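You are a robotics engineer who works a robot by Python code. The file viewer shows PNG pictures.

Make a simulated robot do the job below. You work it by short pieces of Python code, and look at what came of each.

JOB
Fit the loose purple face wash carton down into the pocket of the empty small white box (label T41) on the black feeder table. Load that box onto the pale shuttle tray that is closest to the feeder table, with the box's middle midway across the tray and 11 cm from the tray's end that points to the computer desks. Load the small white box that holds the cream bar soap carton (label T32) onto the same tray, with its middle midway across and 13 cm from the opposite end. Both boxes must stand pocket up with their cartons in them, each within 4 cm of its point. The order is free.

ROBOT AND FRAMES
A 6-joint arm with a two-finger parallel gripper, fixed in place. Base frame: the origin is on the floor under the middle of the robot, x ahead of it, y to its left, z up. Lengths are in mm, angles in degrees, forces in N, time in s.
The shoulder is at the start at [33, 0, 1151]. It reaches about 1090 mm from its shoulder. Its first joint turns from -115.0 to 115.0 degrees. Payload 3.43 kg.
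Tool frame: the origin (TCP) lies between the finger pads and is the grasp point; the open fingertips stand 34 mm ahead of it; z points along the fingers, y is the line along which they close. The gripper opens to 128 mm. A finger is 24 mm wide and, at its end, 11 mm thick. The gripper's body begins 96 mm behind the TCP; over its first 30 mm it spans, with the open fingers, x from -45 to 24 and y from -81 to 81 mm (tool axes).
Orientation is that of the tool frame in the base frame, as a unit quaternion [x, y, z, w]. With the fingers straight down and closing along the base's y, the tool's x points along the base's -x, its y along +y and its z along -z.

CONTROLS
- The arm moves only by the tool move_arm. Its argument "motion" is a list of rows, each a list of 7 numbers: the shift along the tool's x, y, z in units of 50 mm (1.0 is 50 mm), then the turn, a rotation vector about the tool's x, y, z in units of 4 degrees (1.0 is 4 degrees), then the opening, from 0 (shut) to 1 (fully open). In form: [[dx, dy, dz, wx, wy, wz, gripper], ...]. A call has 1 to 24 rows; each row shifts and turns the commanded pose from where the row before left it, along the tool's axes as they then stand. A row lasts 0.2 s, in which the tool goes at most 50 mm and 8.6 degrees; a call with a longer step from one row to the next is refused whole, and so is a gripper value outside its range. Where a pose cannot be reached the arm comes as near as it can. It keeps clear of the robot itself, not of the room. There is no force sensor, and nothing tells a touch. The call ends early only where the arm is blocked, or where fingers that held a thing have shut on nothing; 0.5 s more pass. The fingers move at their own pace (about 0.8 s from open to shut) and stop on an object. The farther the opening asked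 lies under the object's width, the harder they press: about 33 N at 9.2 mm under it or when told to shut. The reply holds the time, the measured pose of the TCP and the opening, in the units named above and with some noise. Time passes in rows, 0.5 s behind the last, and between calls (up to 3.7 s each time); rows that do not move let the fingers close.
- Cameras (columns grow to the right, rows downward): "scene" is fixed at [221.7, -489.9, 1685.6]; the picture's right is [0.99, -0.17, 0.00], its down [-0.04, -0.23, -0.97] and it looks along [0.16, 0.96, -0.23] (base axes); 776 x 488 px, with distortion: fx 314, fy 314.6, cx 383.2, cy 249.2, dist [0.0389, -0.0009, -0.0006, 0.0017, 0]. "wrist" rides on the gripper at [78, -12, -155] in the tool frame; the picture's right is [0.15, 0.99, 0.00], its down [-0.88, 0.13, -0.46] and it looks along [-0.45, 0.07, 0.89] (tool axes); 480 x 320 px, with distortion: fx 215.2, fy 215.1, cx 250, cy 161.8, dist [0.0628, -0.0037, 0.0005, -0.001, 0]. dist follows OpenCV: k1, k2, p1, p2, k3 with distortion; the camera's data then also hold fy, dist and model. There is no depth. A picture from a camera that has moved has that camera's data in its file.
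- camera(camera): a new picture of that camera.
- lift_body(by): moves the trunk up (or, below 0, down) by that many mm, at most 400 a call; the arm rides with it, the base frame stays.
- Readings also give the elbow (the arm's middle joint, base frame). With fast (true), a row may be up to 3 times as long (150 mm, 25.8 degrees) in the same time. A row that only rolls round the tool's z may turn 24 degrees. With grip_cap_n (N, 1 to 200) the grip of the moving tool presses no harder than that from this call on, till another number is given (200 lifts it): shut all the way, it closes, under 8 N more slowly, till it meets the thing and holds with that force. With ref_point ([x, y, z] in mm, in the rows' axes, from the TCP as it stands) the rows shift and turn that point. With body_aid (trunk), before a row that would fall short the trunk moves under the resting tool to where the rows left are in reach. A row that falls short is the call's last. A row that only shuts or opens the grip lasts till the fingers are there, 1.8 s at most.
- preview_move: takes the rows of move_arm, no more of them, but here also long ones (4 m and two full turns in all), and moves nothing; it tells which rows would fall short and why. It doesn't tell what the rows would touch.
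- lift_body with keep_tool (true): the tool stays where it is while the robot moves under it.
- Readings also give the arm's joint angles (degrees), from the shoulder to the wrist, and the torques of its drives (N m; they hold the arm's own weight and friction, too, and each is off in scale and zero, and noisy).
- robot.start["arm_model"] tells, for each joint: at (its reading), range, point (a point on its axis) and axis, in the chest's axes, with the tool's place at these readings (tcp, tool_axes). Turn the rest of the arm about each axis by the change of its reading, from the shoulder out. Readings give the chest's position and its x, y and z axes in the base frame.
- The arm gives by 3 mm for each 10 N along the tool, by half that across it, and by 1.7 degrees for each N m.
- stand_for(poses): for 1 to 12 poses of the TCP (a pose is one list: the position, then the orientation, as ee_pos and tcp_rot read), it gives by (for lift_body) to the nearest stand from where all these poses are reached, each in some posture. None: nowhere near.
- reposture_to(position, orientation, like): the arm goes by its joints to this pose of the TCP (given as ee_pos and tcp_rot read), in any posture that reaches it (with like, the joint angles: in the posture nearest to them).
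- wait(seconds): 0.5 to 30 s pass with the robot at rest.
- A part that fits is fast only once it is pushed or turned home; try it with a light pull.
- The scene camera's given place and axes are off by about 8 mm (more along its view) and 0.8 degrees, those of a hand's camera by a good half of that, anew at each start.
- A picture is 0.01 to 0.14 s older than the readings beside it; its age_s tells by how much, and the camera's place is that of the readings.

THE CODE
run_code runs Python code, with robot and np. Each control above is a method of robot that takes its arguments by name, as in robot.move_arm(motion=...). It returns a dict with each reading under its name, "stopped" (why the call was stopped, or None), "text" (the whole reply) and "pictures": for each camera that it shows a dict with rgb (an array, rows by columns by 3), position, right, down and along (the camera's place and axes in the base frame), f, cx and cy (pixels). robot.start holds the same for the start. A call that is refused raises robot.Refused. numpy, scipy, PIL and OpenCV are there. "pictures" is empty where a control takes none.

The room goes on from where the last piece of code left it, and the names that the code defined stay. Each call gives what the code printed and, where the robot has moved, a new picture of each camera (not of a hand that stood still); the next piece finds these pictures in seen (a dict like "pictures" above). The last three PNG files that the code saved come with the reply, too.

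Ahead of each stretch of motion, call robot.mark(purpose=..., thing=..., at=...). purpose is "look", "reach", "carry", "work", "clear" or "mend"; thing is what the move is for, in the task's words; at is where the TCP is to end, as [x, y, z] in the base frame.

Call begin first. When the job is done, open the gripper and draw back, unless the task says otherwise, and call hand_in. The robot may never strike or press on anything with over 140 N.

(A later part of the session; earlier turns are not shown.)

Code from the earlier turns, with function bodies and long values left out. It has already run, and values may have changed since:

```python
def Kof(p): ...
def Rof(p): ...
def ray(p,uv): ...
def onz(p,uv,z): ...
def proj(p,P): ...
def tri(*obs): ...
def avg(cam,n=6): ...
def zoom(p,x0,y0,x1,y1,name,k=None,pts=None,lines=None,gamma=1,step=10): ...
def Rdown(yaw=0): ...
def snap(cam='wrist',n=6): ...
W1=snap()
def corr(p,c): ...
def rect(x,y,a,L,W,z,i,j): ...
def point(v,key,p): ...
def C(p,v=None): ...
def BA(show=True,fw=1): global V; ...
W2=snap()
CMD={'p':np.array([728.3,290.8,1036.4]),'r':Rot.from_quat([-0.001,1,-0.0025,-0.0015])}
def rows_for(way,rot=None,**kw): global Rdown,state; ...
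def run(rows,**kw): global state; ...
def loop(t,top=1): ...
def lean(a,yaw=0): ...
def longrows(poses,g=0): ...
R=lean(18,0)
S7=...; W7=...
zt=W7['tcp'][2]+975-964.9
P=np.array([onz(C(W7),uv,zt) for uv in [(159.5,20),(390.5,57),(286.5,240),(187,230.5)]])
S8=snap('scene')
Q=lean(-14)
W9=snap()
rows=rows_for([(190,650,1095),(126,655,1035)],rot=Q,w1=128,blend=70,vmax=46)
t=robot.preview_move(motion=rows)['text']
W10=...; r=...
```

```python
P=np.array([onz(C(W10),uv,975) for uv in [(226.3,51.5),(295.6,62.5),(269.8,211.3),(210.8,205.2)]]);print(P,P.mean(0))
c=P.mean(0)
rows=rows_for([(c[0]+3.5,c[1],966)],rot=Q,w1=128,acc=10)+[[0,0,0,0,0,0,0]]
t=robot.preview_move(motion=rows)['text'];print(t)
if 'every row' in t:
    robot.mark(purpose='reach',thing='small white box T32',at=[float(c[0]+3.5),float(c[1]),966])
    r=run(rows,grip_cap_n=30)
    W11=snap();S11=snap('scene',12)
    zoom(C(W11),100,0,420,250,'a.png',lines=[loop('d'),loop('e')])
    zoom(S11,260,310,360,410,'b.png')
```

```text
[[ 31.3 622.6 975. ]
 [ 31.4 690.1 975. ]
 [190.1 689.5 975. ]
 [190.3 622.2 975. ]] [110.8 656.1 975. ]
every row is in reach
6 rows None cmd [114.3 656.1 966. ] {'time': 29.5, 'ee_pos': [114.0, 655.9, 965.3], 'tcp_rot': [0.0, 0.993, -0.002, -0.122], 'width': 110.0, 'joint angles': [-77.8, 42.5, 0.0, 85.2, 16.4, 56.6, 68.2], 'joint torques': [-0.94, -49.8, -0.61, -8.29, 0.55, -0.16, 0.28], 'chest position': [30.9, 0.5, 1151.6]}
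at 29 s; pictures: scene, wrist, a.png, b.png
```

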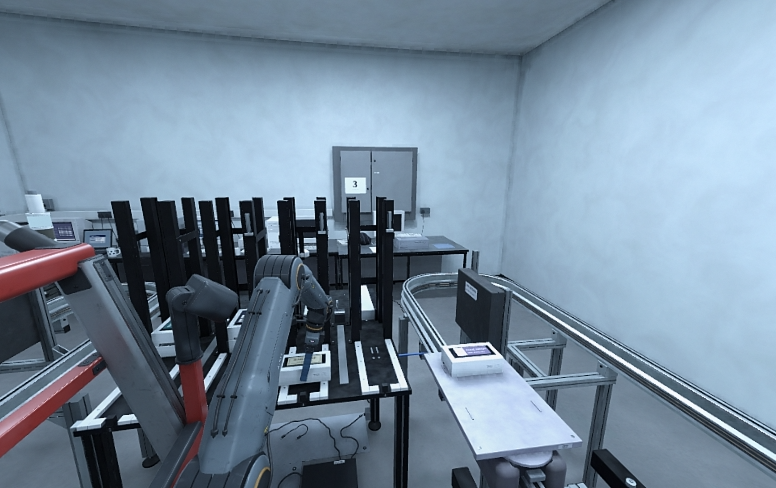

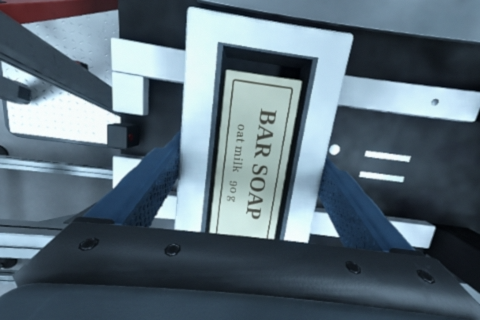

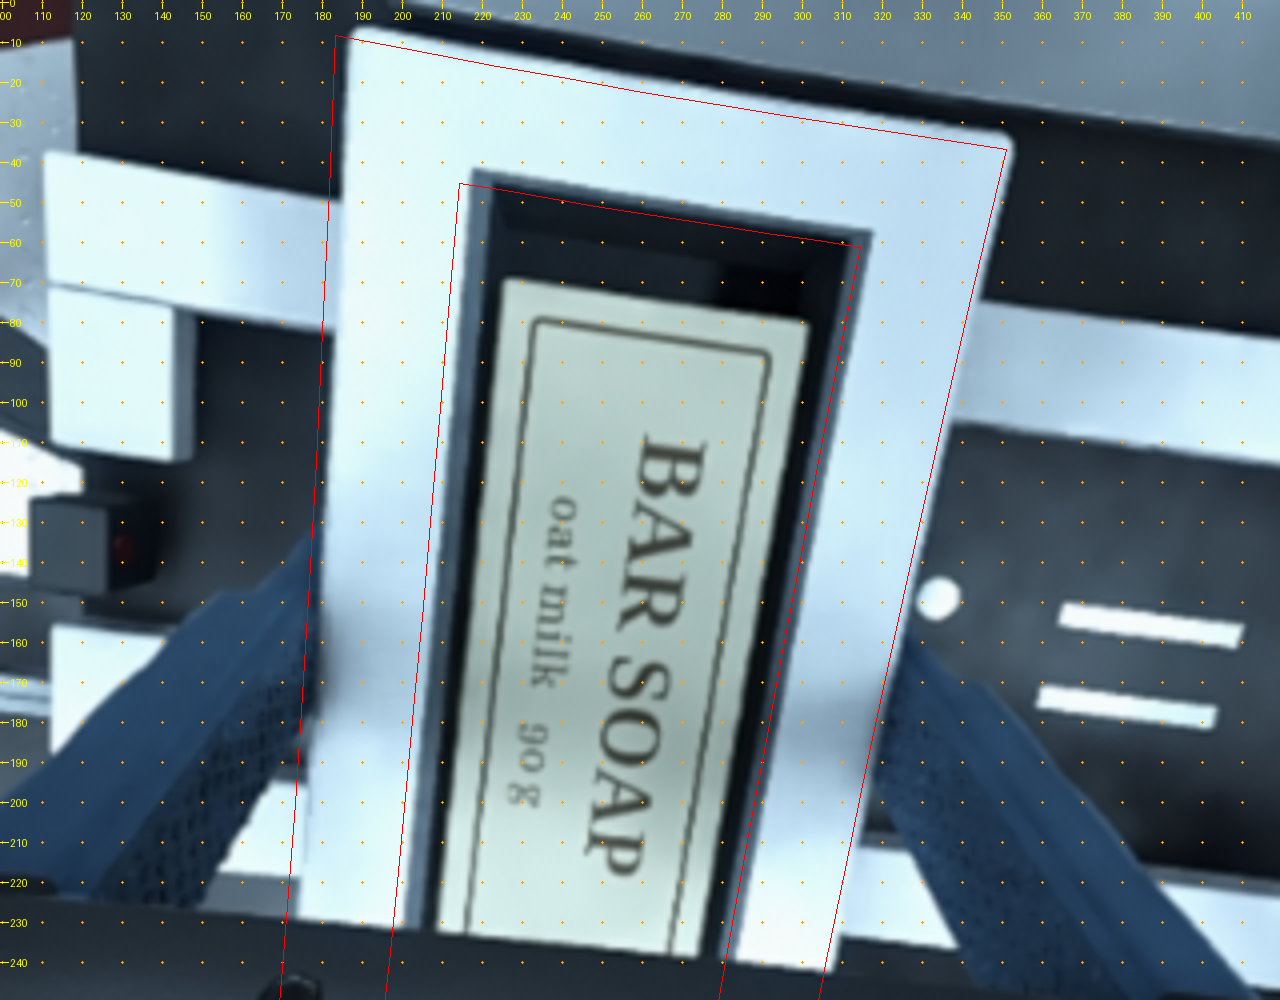

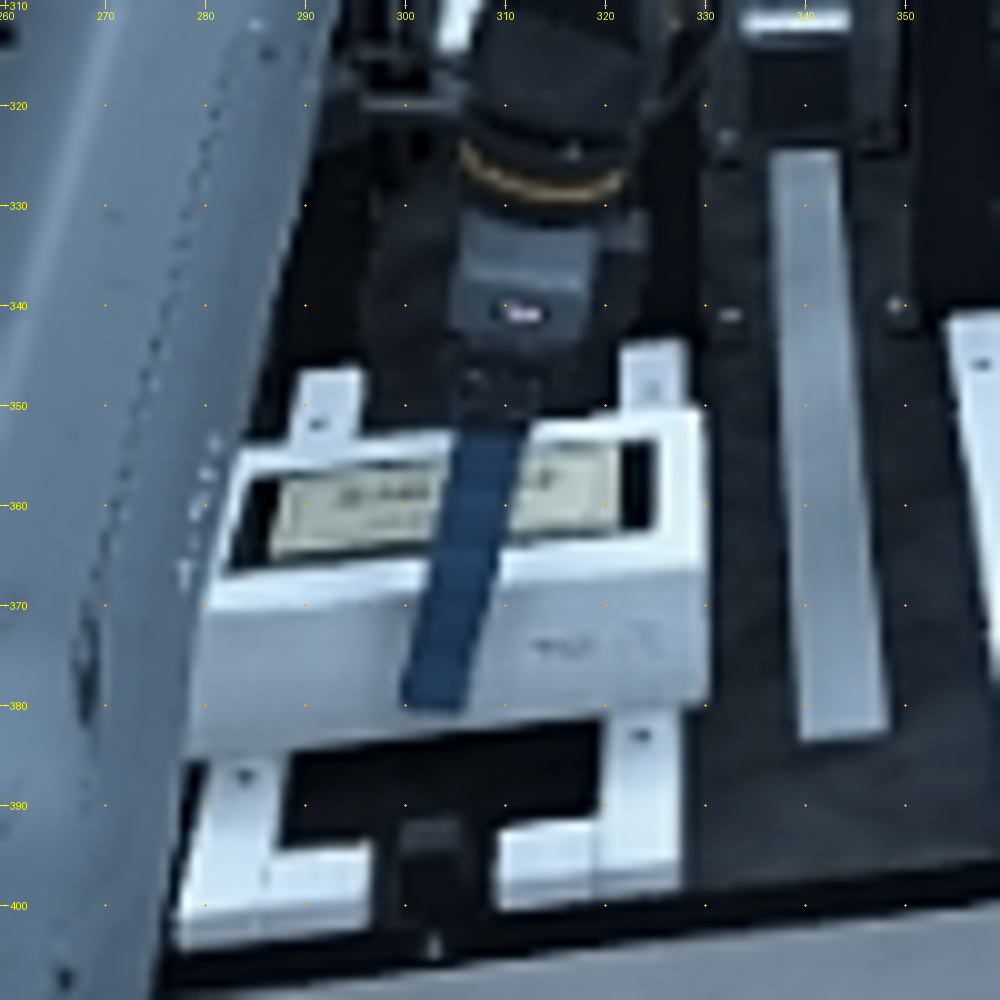

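```python
rows=rows_for([(119,655,1030),(470,300,1072),(734,285.5,1068),(734,285.5,1046)],rot=Q,w1=0,blend=[35,110,20],vmax=42,acc=11)
p=CMD['p'].copy();rr=CMD['r']
for x in rows:
    p=p+rr.apply(np.array(x[:3])*50);print(p,'gap to T41',round(max(634-(p[0]+94),459-(p[1]+81))))
t=robot.preview_move(motion=rows)['text'];print(len(rows),t)
if 'every row' in t:
    robot.mark(purpose='carry',thing='small white box T32',at=[734,285.5,1031])
    r=run(rows)
    W12=snap();S12=snap('scene')
    zoom(C(W12),0,0,480,260,'a.png',lines=[loop('t')],k=3,step=20)
    zoom(C(S12),410,300,600,470,'b.png',lines=[loop('t'),[rect(731,285.5,0,194,110,979.7,i,j) for i,j in [(-1,-1),(1,-1),(1,1),(-1,1),(-1,-1)]]])
```

```text
[114.7 656.  972.3] gap to T41 425
[116.  655.7 989.2] gap to T41 424
[ 121.   652.2 1015.7] gap to T41 419
[ 144.   629.8 1033. ] gap to T41 396
[ 172.2  601.2 1036.4] gap to T41 368
[ 200.5  572.6 1039.8] gap to T41 340
[ 228.8  544.  1043.1] gap to T41 311
[ 257.   515.4 1046.5] gap to T41 283
[ 285.3  486.8 1049.9] gap to T41 255
[ 313.6  458.2 1053.3] gap to T41 226
[ 341.9  429.6 1056.7] gap to T41 198
[ 370.1  401.  1060.1] gap to T41 170
[ 398.5  372.5 1063.4] gap to T41 141
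[ 429.3  346.6 1066.4] gap to T41 111
[ 463.4  325.2 1068.6] gap to T41 77
[ 500.4  309.2 1070. ] gap to T41 69
[ 539.3  298.9 1070.6] gap to T41 79
[ 579.3  294.  1070.3] gap to T41 84
[ 619.6  291.8 1069.7] gap to T41 86
[ 659.9  289.6 1069.1] gap to T41 88
[ 697.9  287.5 1068.5] gap to T41 91
[ 725.  286. 1066.] gap to T41 92
[ 733.7  285.5 1052.3] gap to T41 92
[ 734.   285.5 1046. ] gap to T41 92
24 every row is in reach
24 rows None cmd [ 734.   285.5 1046. ] {'time': 34.6, 'ee_pos': [734.5, 285.6, 1047.4], 'tcp_rot': [0.0, 0.992, -0.002, -0.123], 'width': 110.0, 'joint angles': [-20.6, 62.9, 0.0, 34.9, 4.8, 95.5, 20.5], 'joint torques': [-0.6, -62.42, -1.0, -9.06, 0.2, 0.14, 0.27], 'chest position': [31.1, 0.5, 1151.6]}
at 35 s; pictures: scene, wrist, a.png, b.png
```

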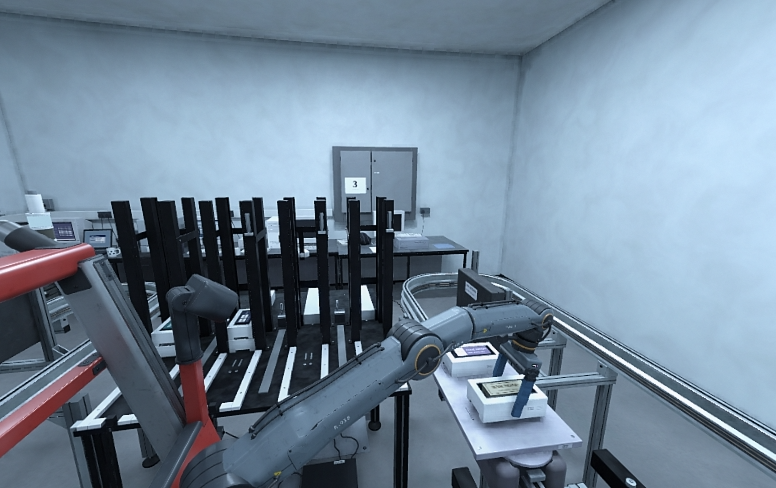

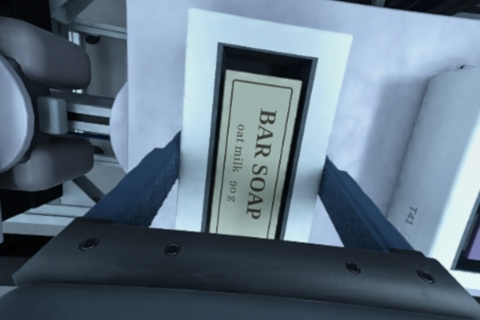

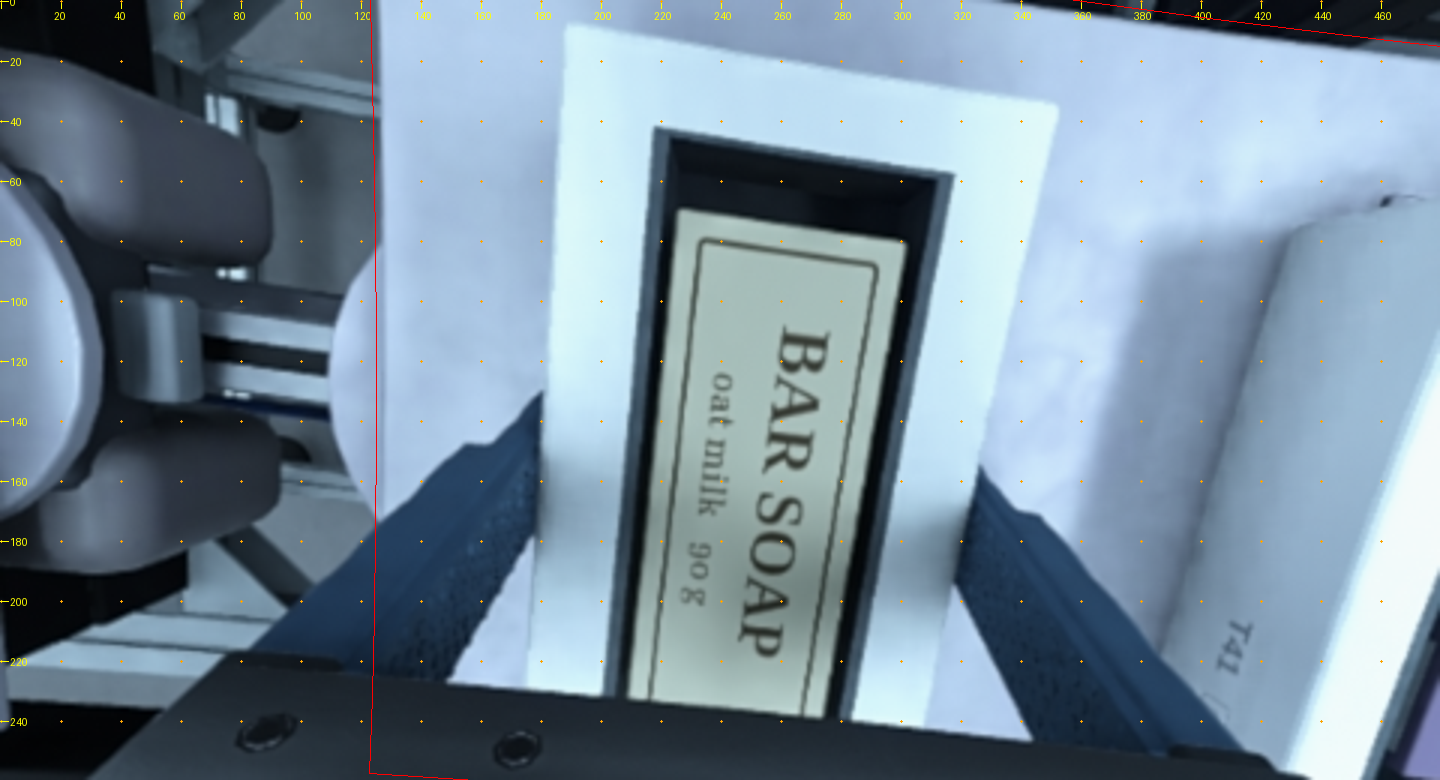

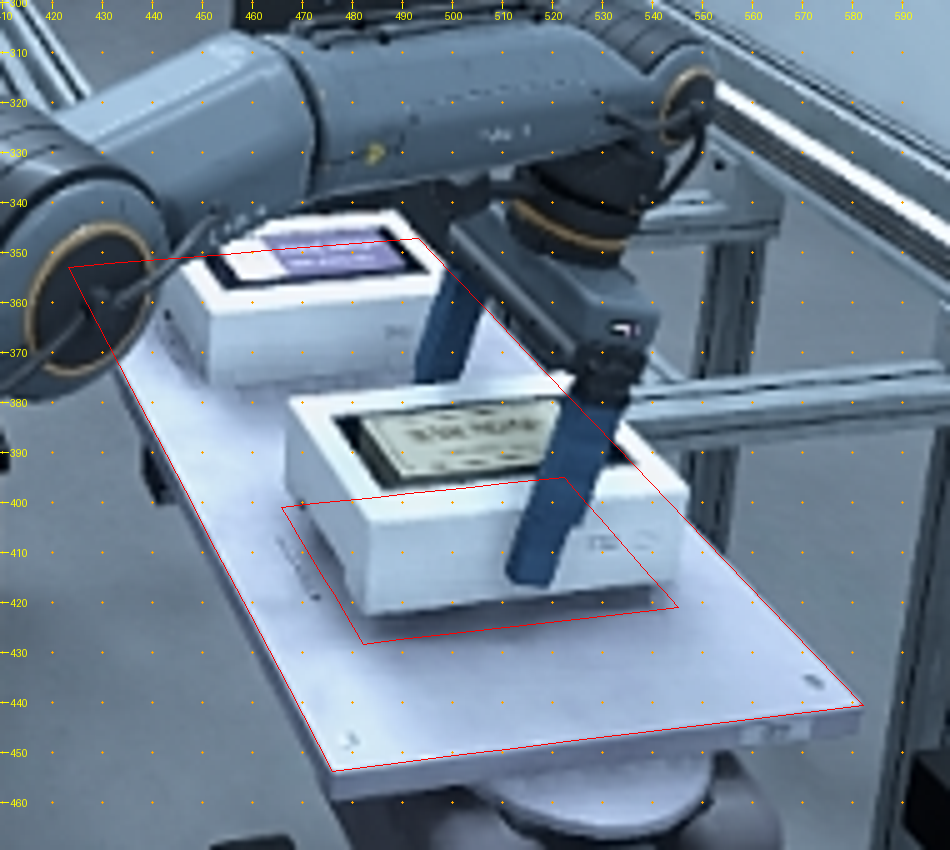

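```python
print([onz(C(W12),uv,979.7) for uv in [(126.5,20),(127,70),(420,13)]])
robot.mark(purpose='carry',thing='small white box T32',at=[734,287.5,1030])
r=run(rows_for([(734,287.5,1029.8)],rot=Q,w1=0,acc=5))
S13=snap('scene')
zoom(C(S13),410,300,600,470,'b.png',lines=[[rect(731,287.5,0,194,110,979.7,i,j) for i,j in [(-1,-1),(1,-1),(1,1),(-1,1),(-1,-1)]]])
rows=[[0,0,0,0,0,0,1]]+rows_for([(730,287.5,1100),(660,295,1175)],rot=lean(0),w1=128,blend=30)
print(robot.preview_move(motion=rows)['text'])
```

```text
[array([627.7, 158.2, 979.7]), array([670.4, 157.7, 979.7]), array([583.3, 429.6, 979.7])]
4 rows None cmd [ 734.   287.5 1029.8] {'time': 36.6, 'ee_pos': [734.2, 287.0, 1030.1], 'tcp_rot': [0.001, 0.993, -0.001, -0.121], 'width': 110.0, 'joint angles': [-20.7, 63.2, 0.0, 36.5, 4.8, 93.5, 20.4], 'joint torques': [-0.97, -57.21, -0.67, -8.67, -0.27, -0.78, 0.28], 'chest position': [31.0, 0.4, 1151.6]}
every row is in reach
at 37 s; pictures: scene, wrist, b.png
```

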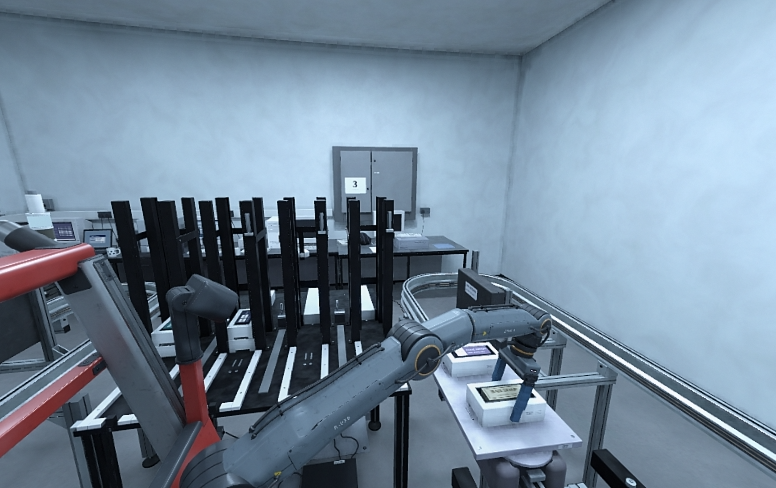

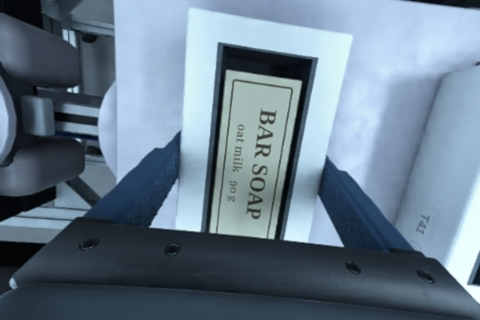

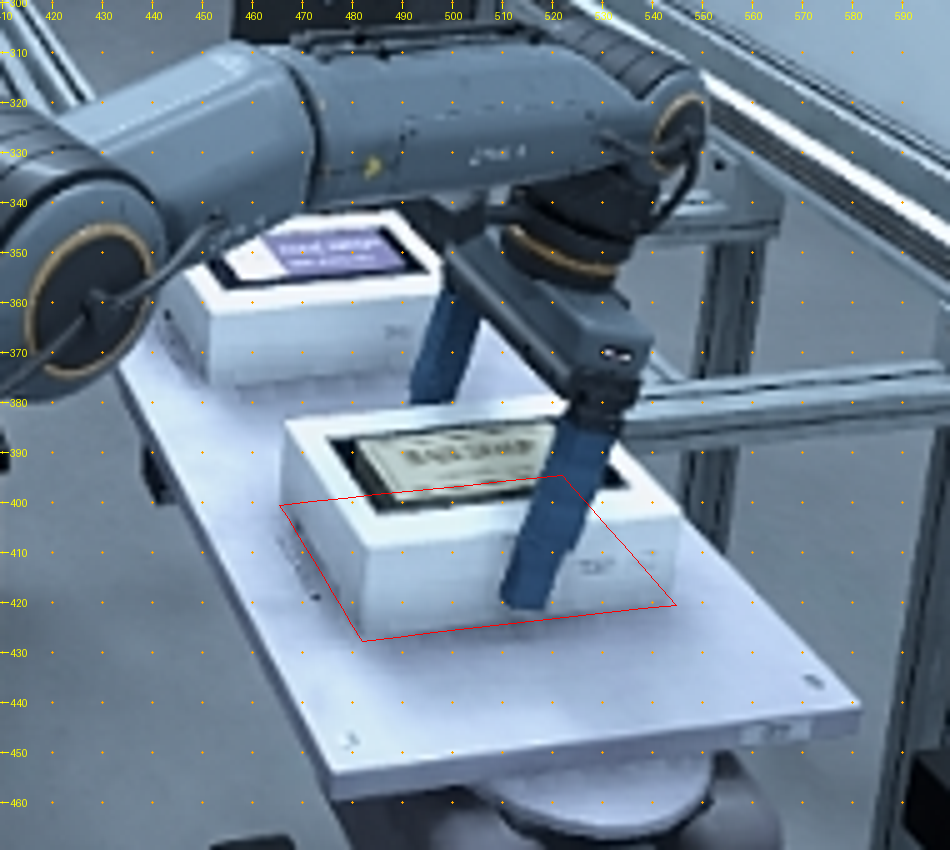

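```python
robot.mark(purpose='clear',thing='small white box T32',at=[660,295,1175])
r=run(rows)
W14=snap();S14=snap('scene')
ij=[(-1,-1),(1,-1),(1,1),(-1,1),(-1,-1)]
L=[loop('t')]+[[rect(731,y,0,194,109,1041,i,j) for i,j in ij] for y in (623-110,157+130)]
zoom(C(W14),0,0,480,260,'a.png',lines=L,k=3,step=20)
zoom(C(S14),410,300,600,470,'b.png',lines=L)
```

```text
8 rows None cmd [ 660.  295. 1175.] {'time': 39.1, 'ee_pos': [658.2, 294.7, 1175.6], 'tcp_rot': [0.0, 1.0, 0.001, 0.002], 'width': 127.8, 'joint angles': [-25.3, 34.5, 0.0, 67.5, 0.0, 77.8, 25.2], 'joint torques': [-0.49, -45.75, -0.86, -8.83, 0.03, -0.2, 0.26], 'chest position': [31.0, 0.4, 1151.6]}
at 39 s; pictures: scene, wrist, a.png, b.png
```

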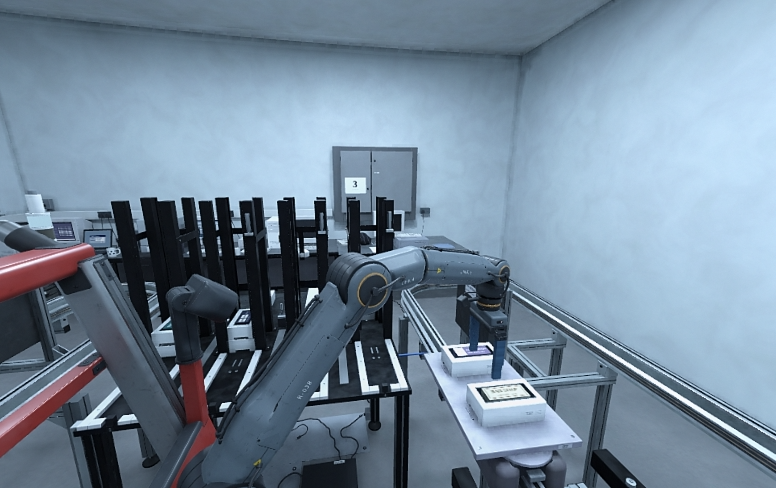

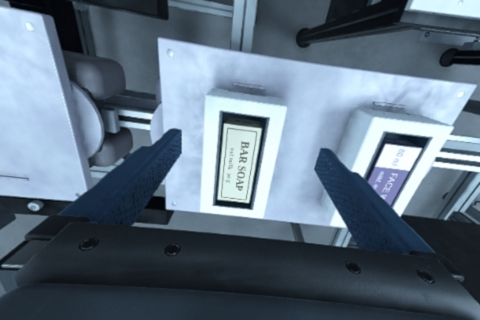

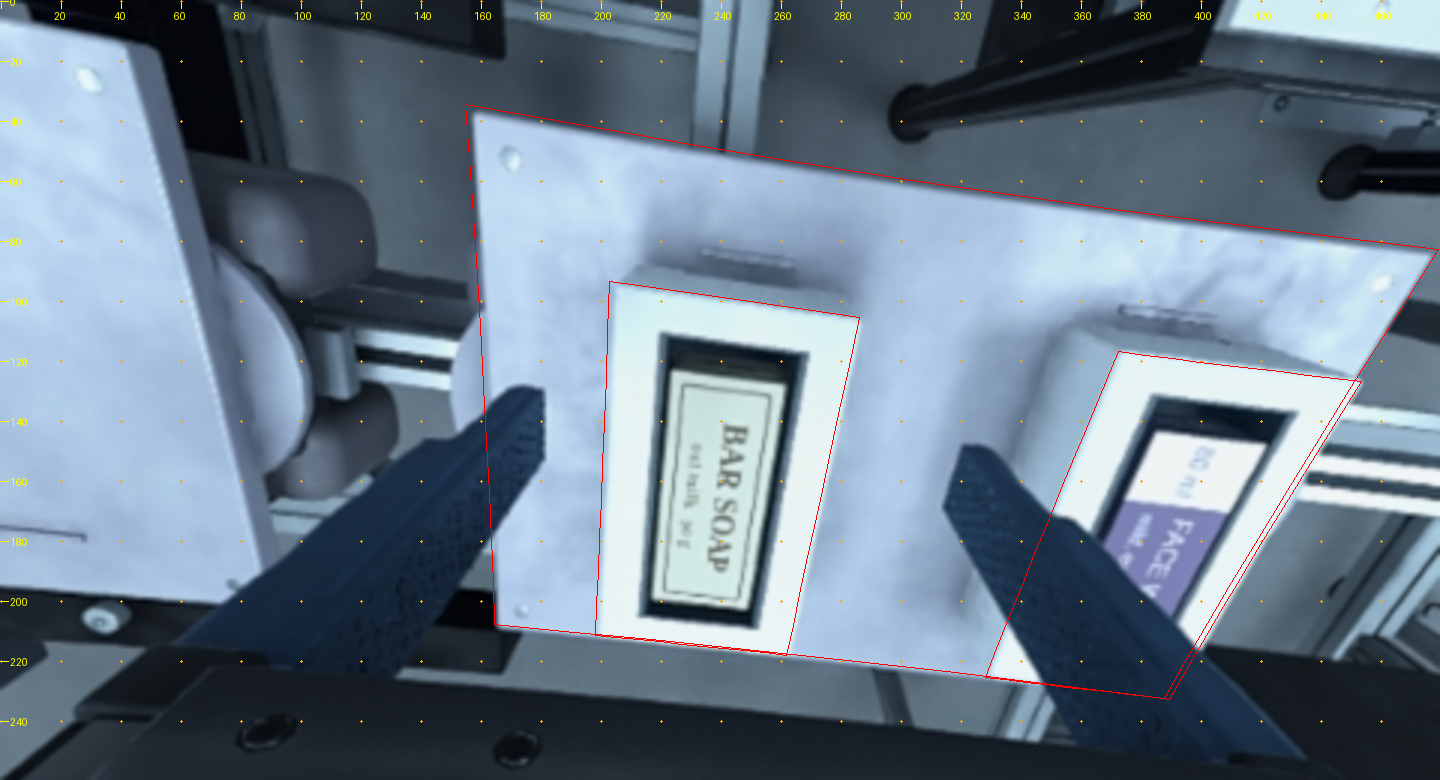

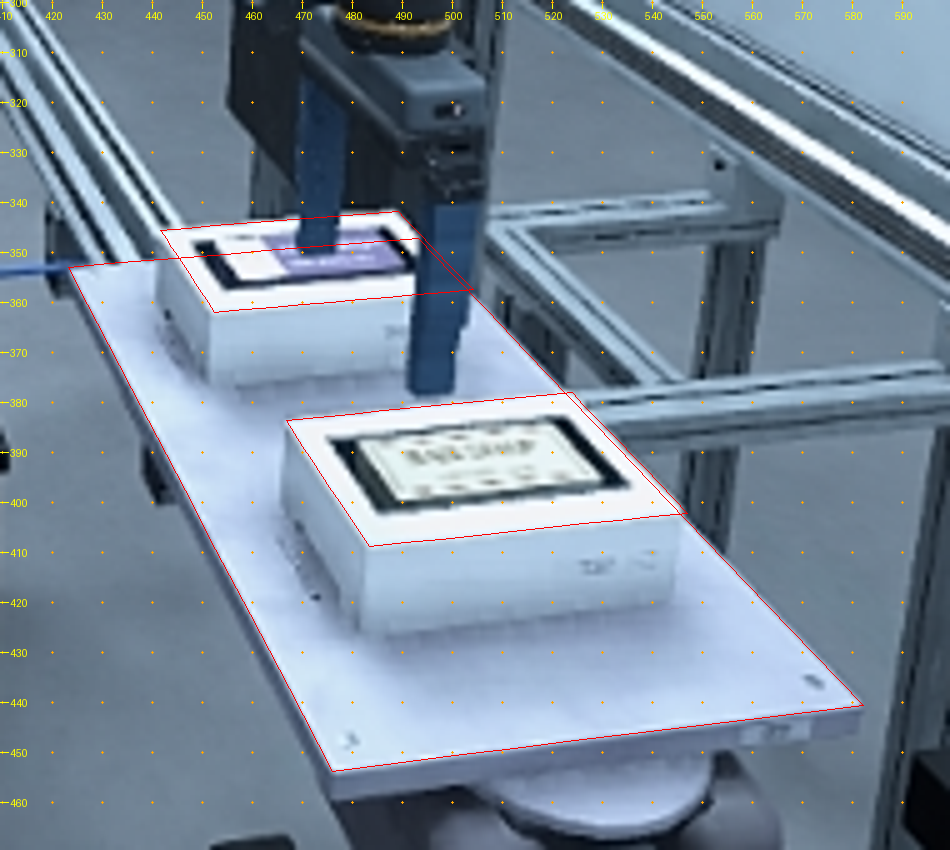

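Request:
hand_in()

```text
Handed in.
```

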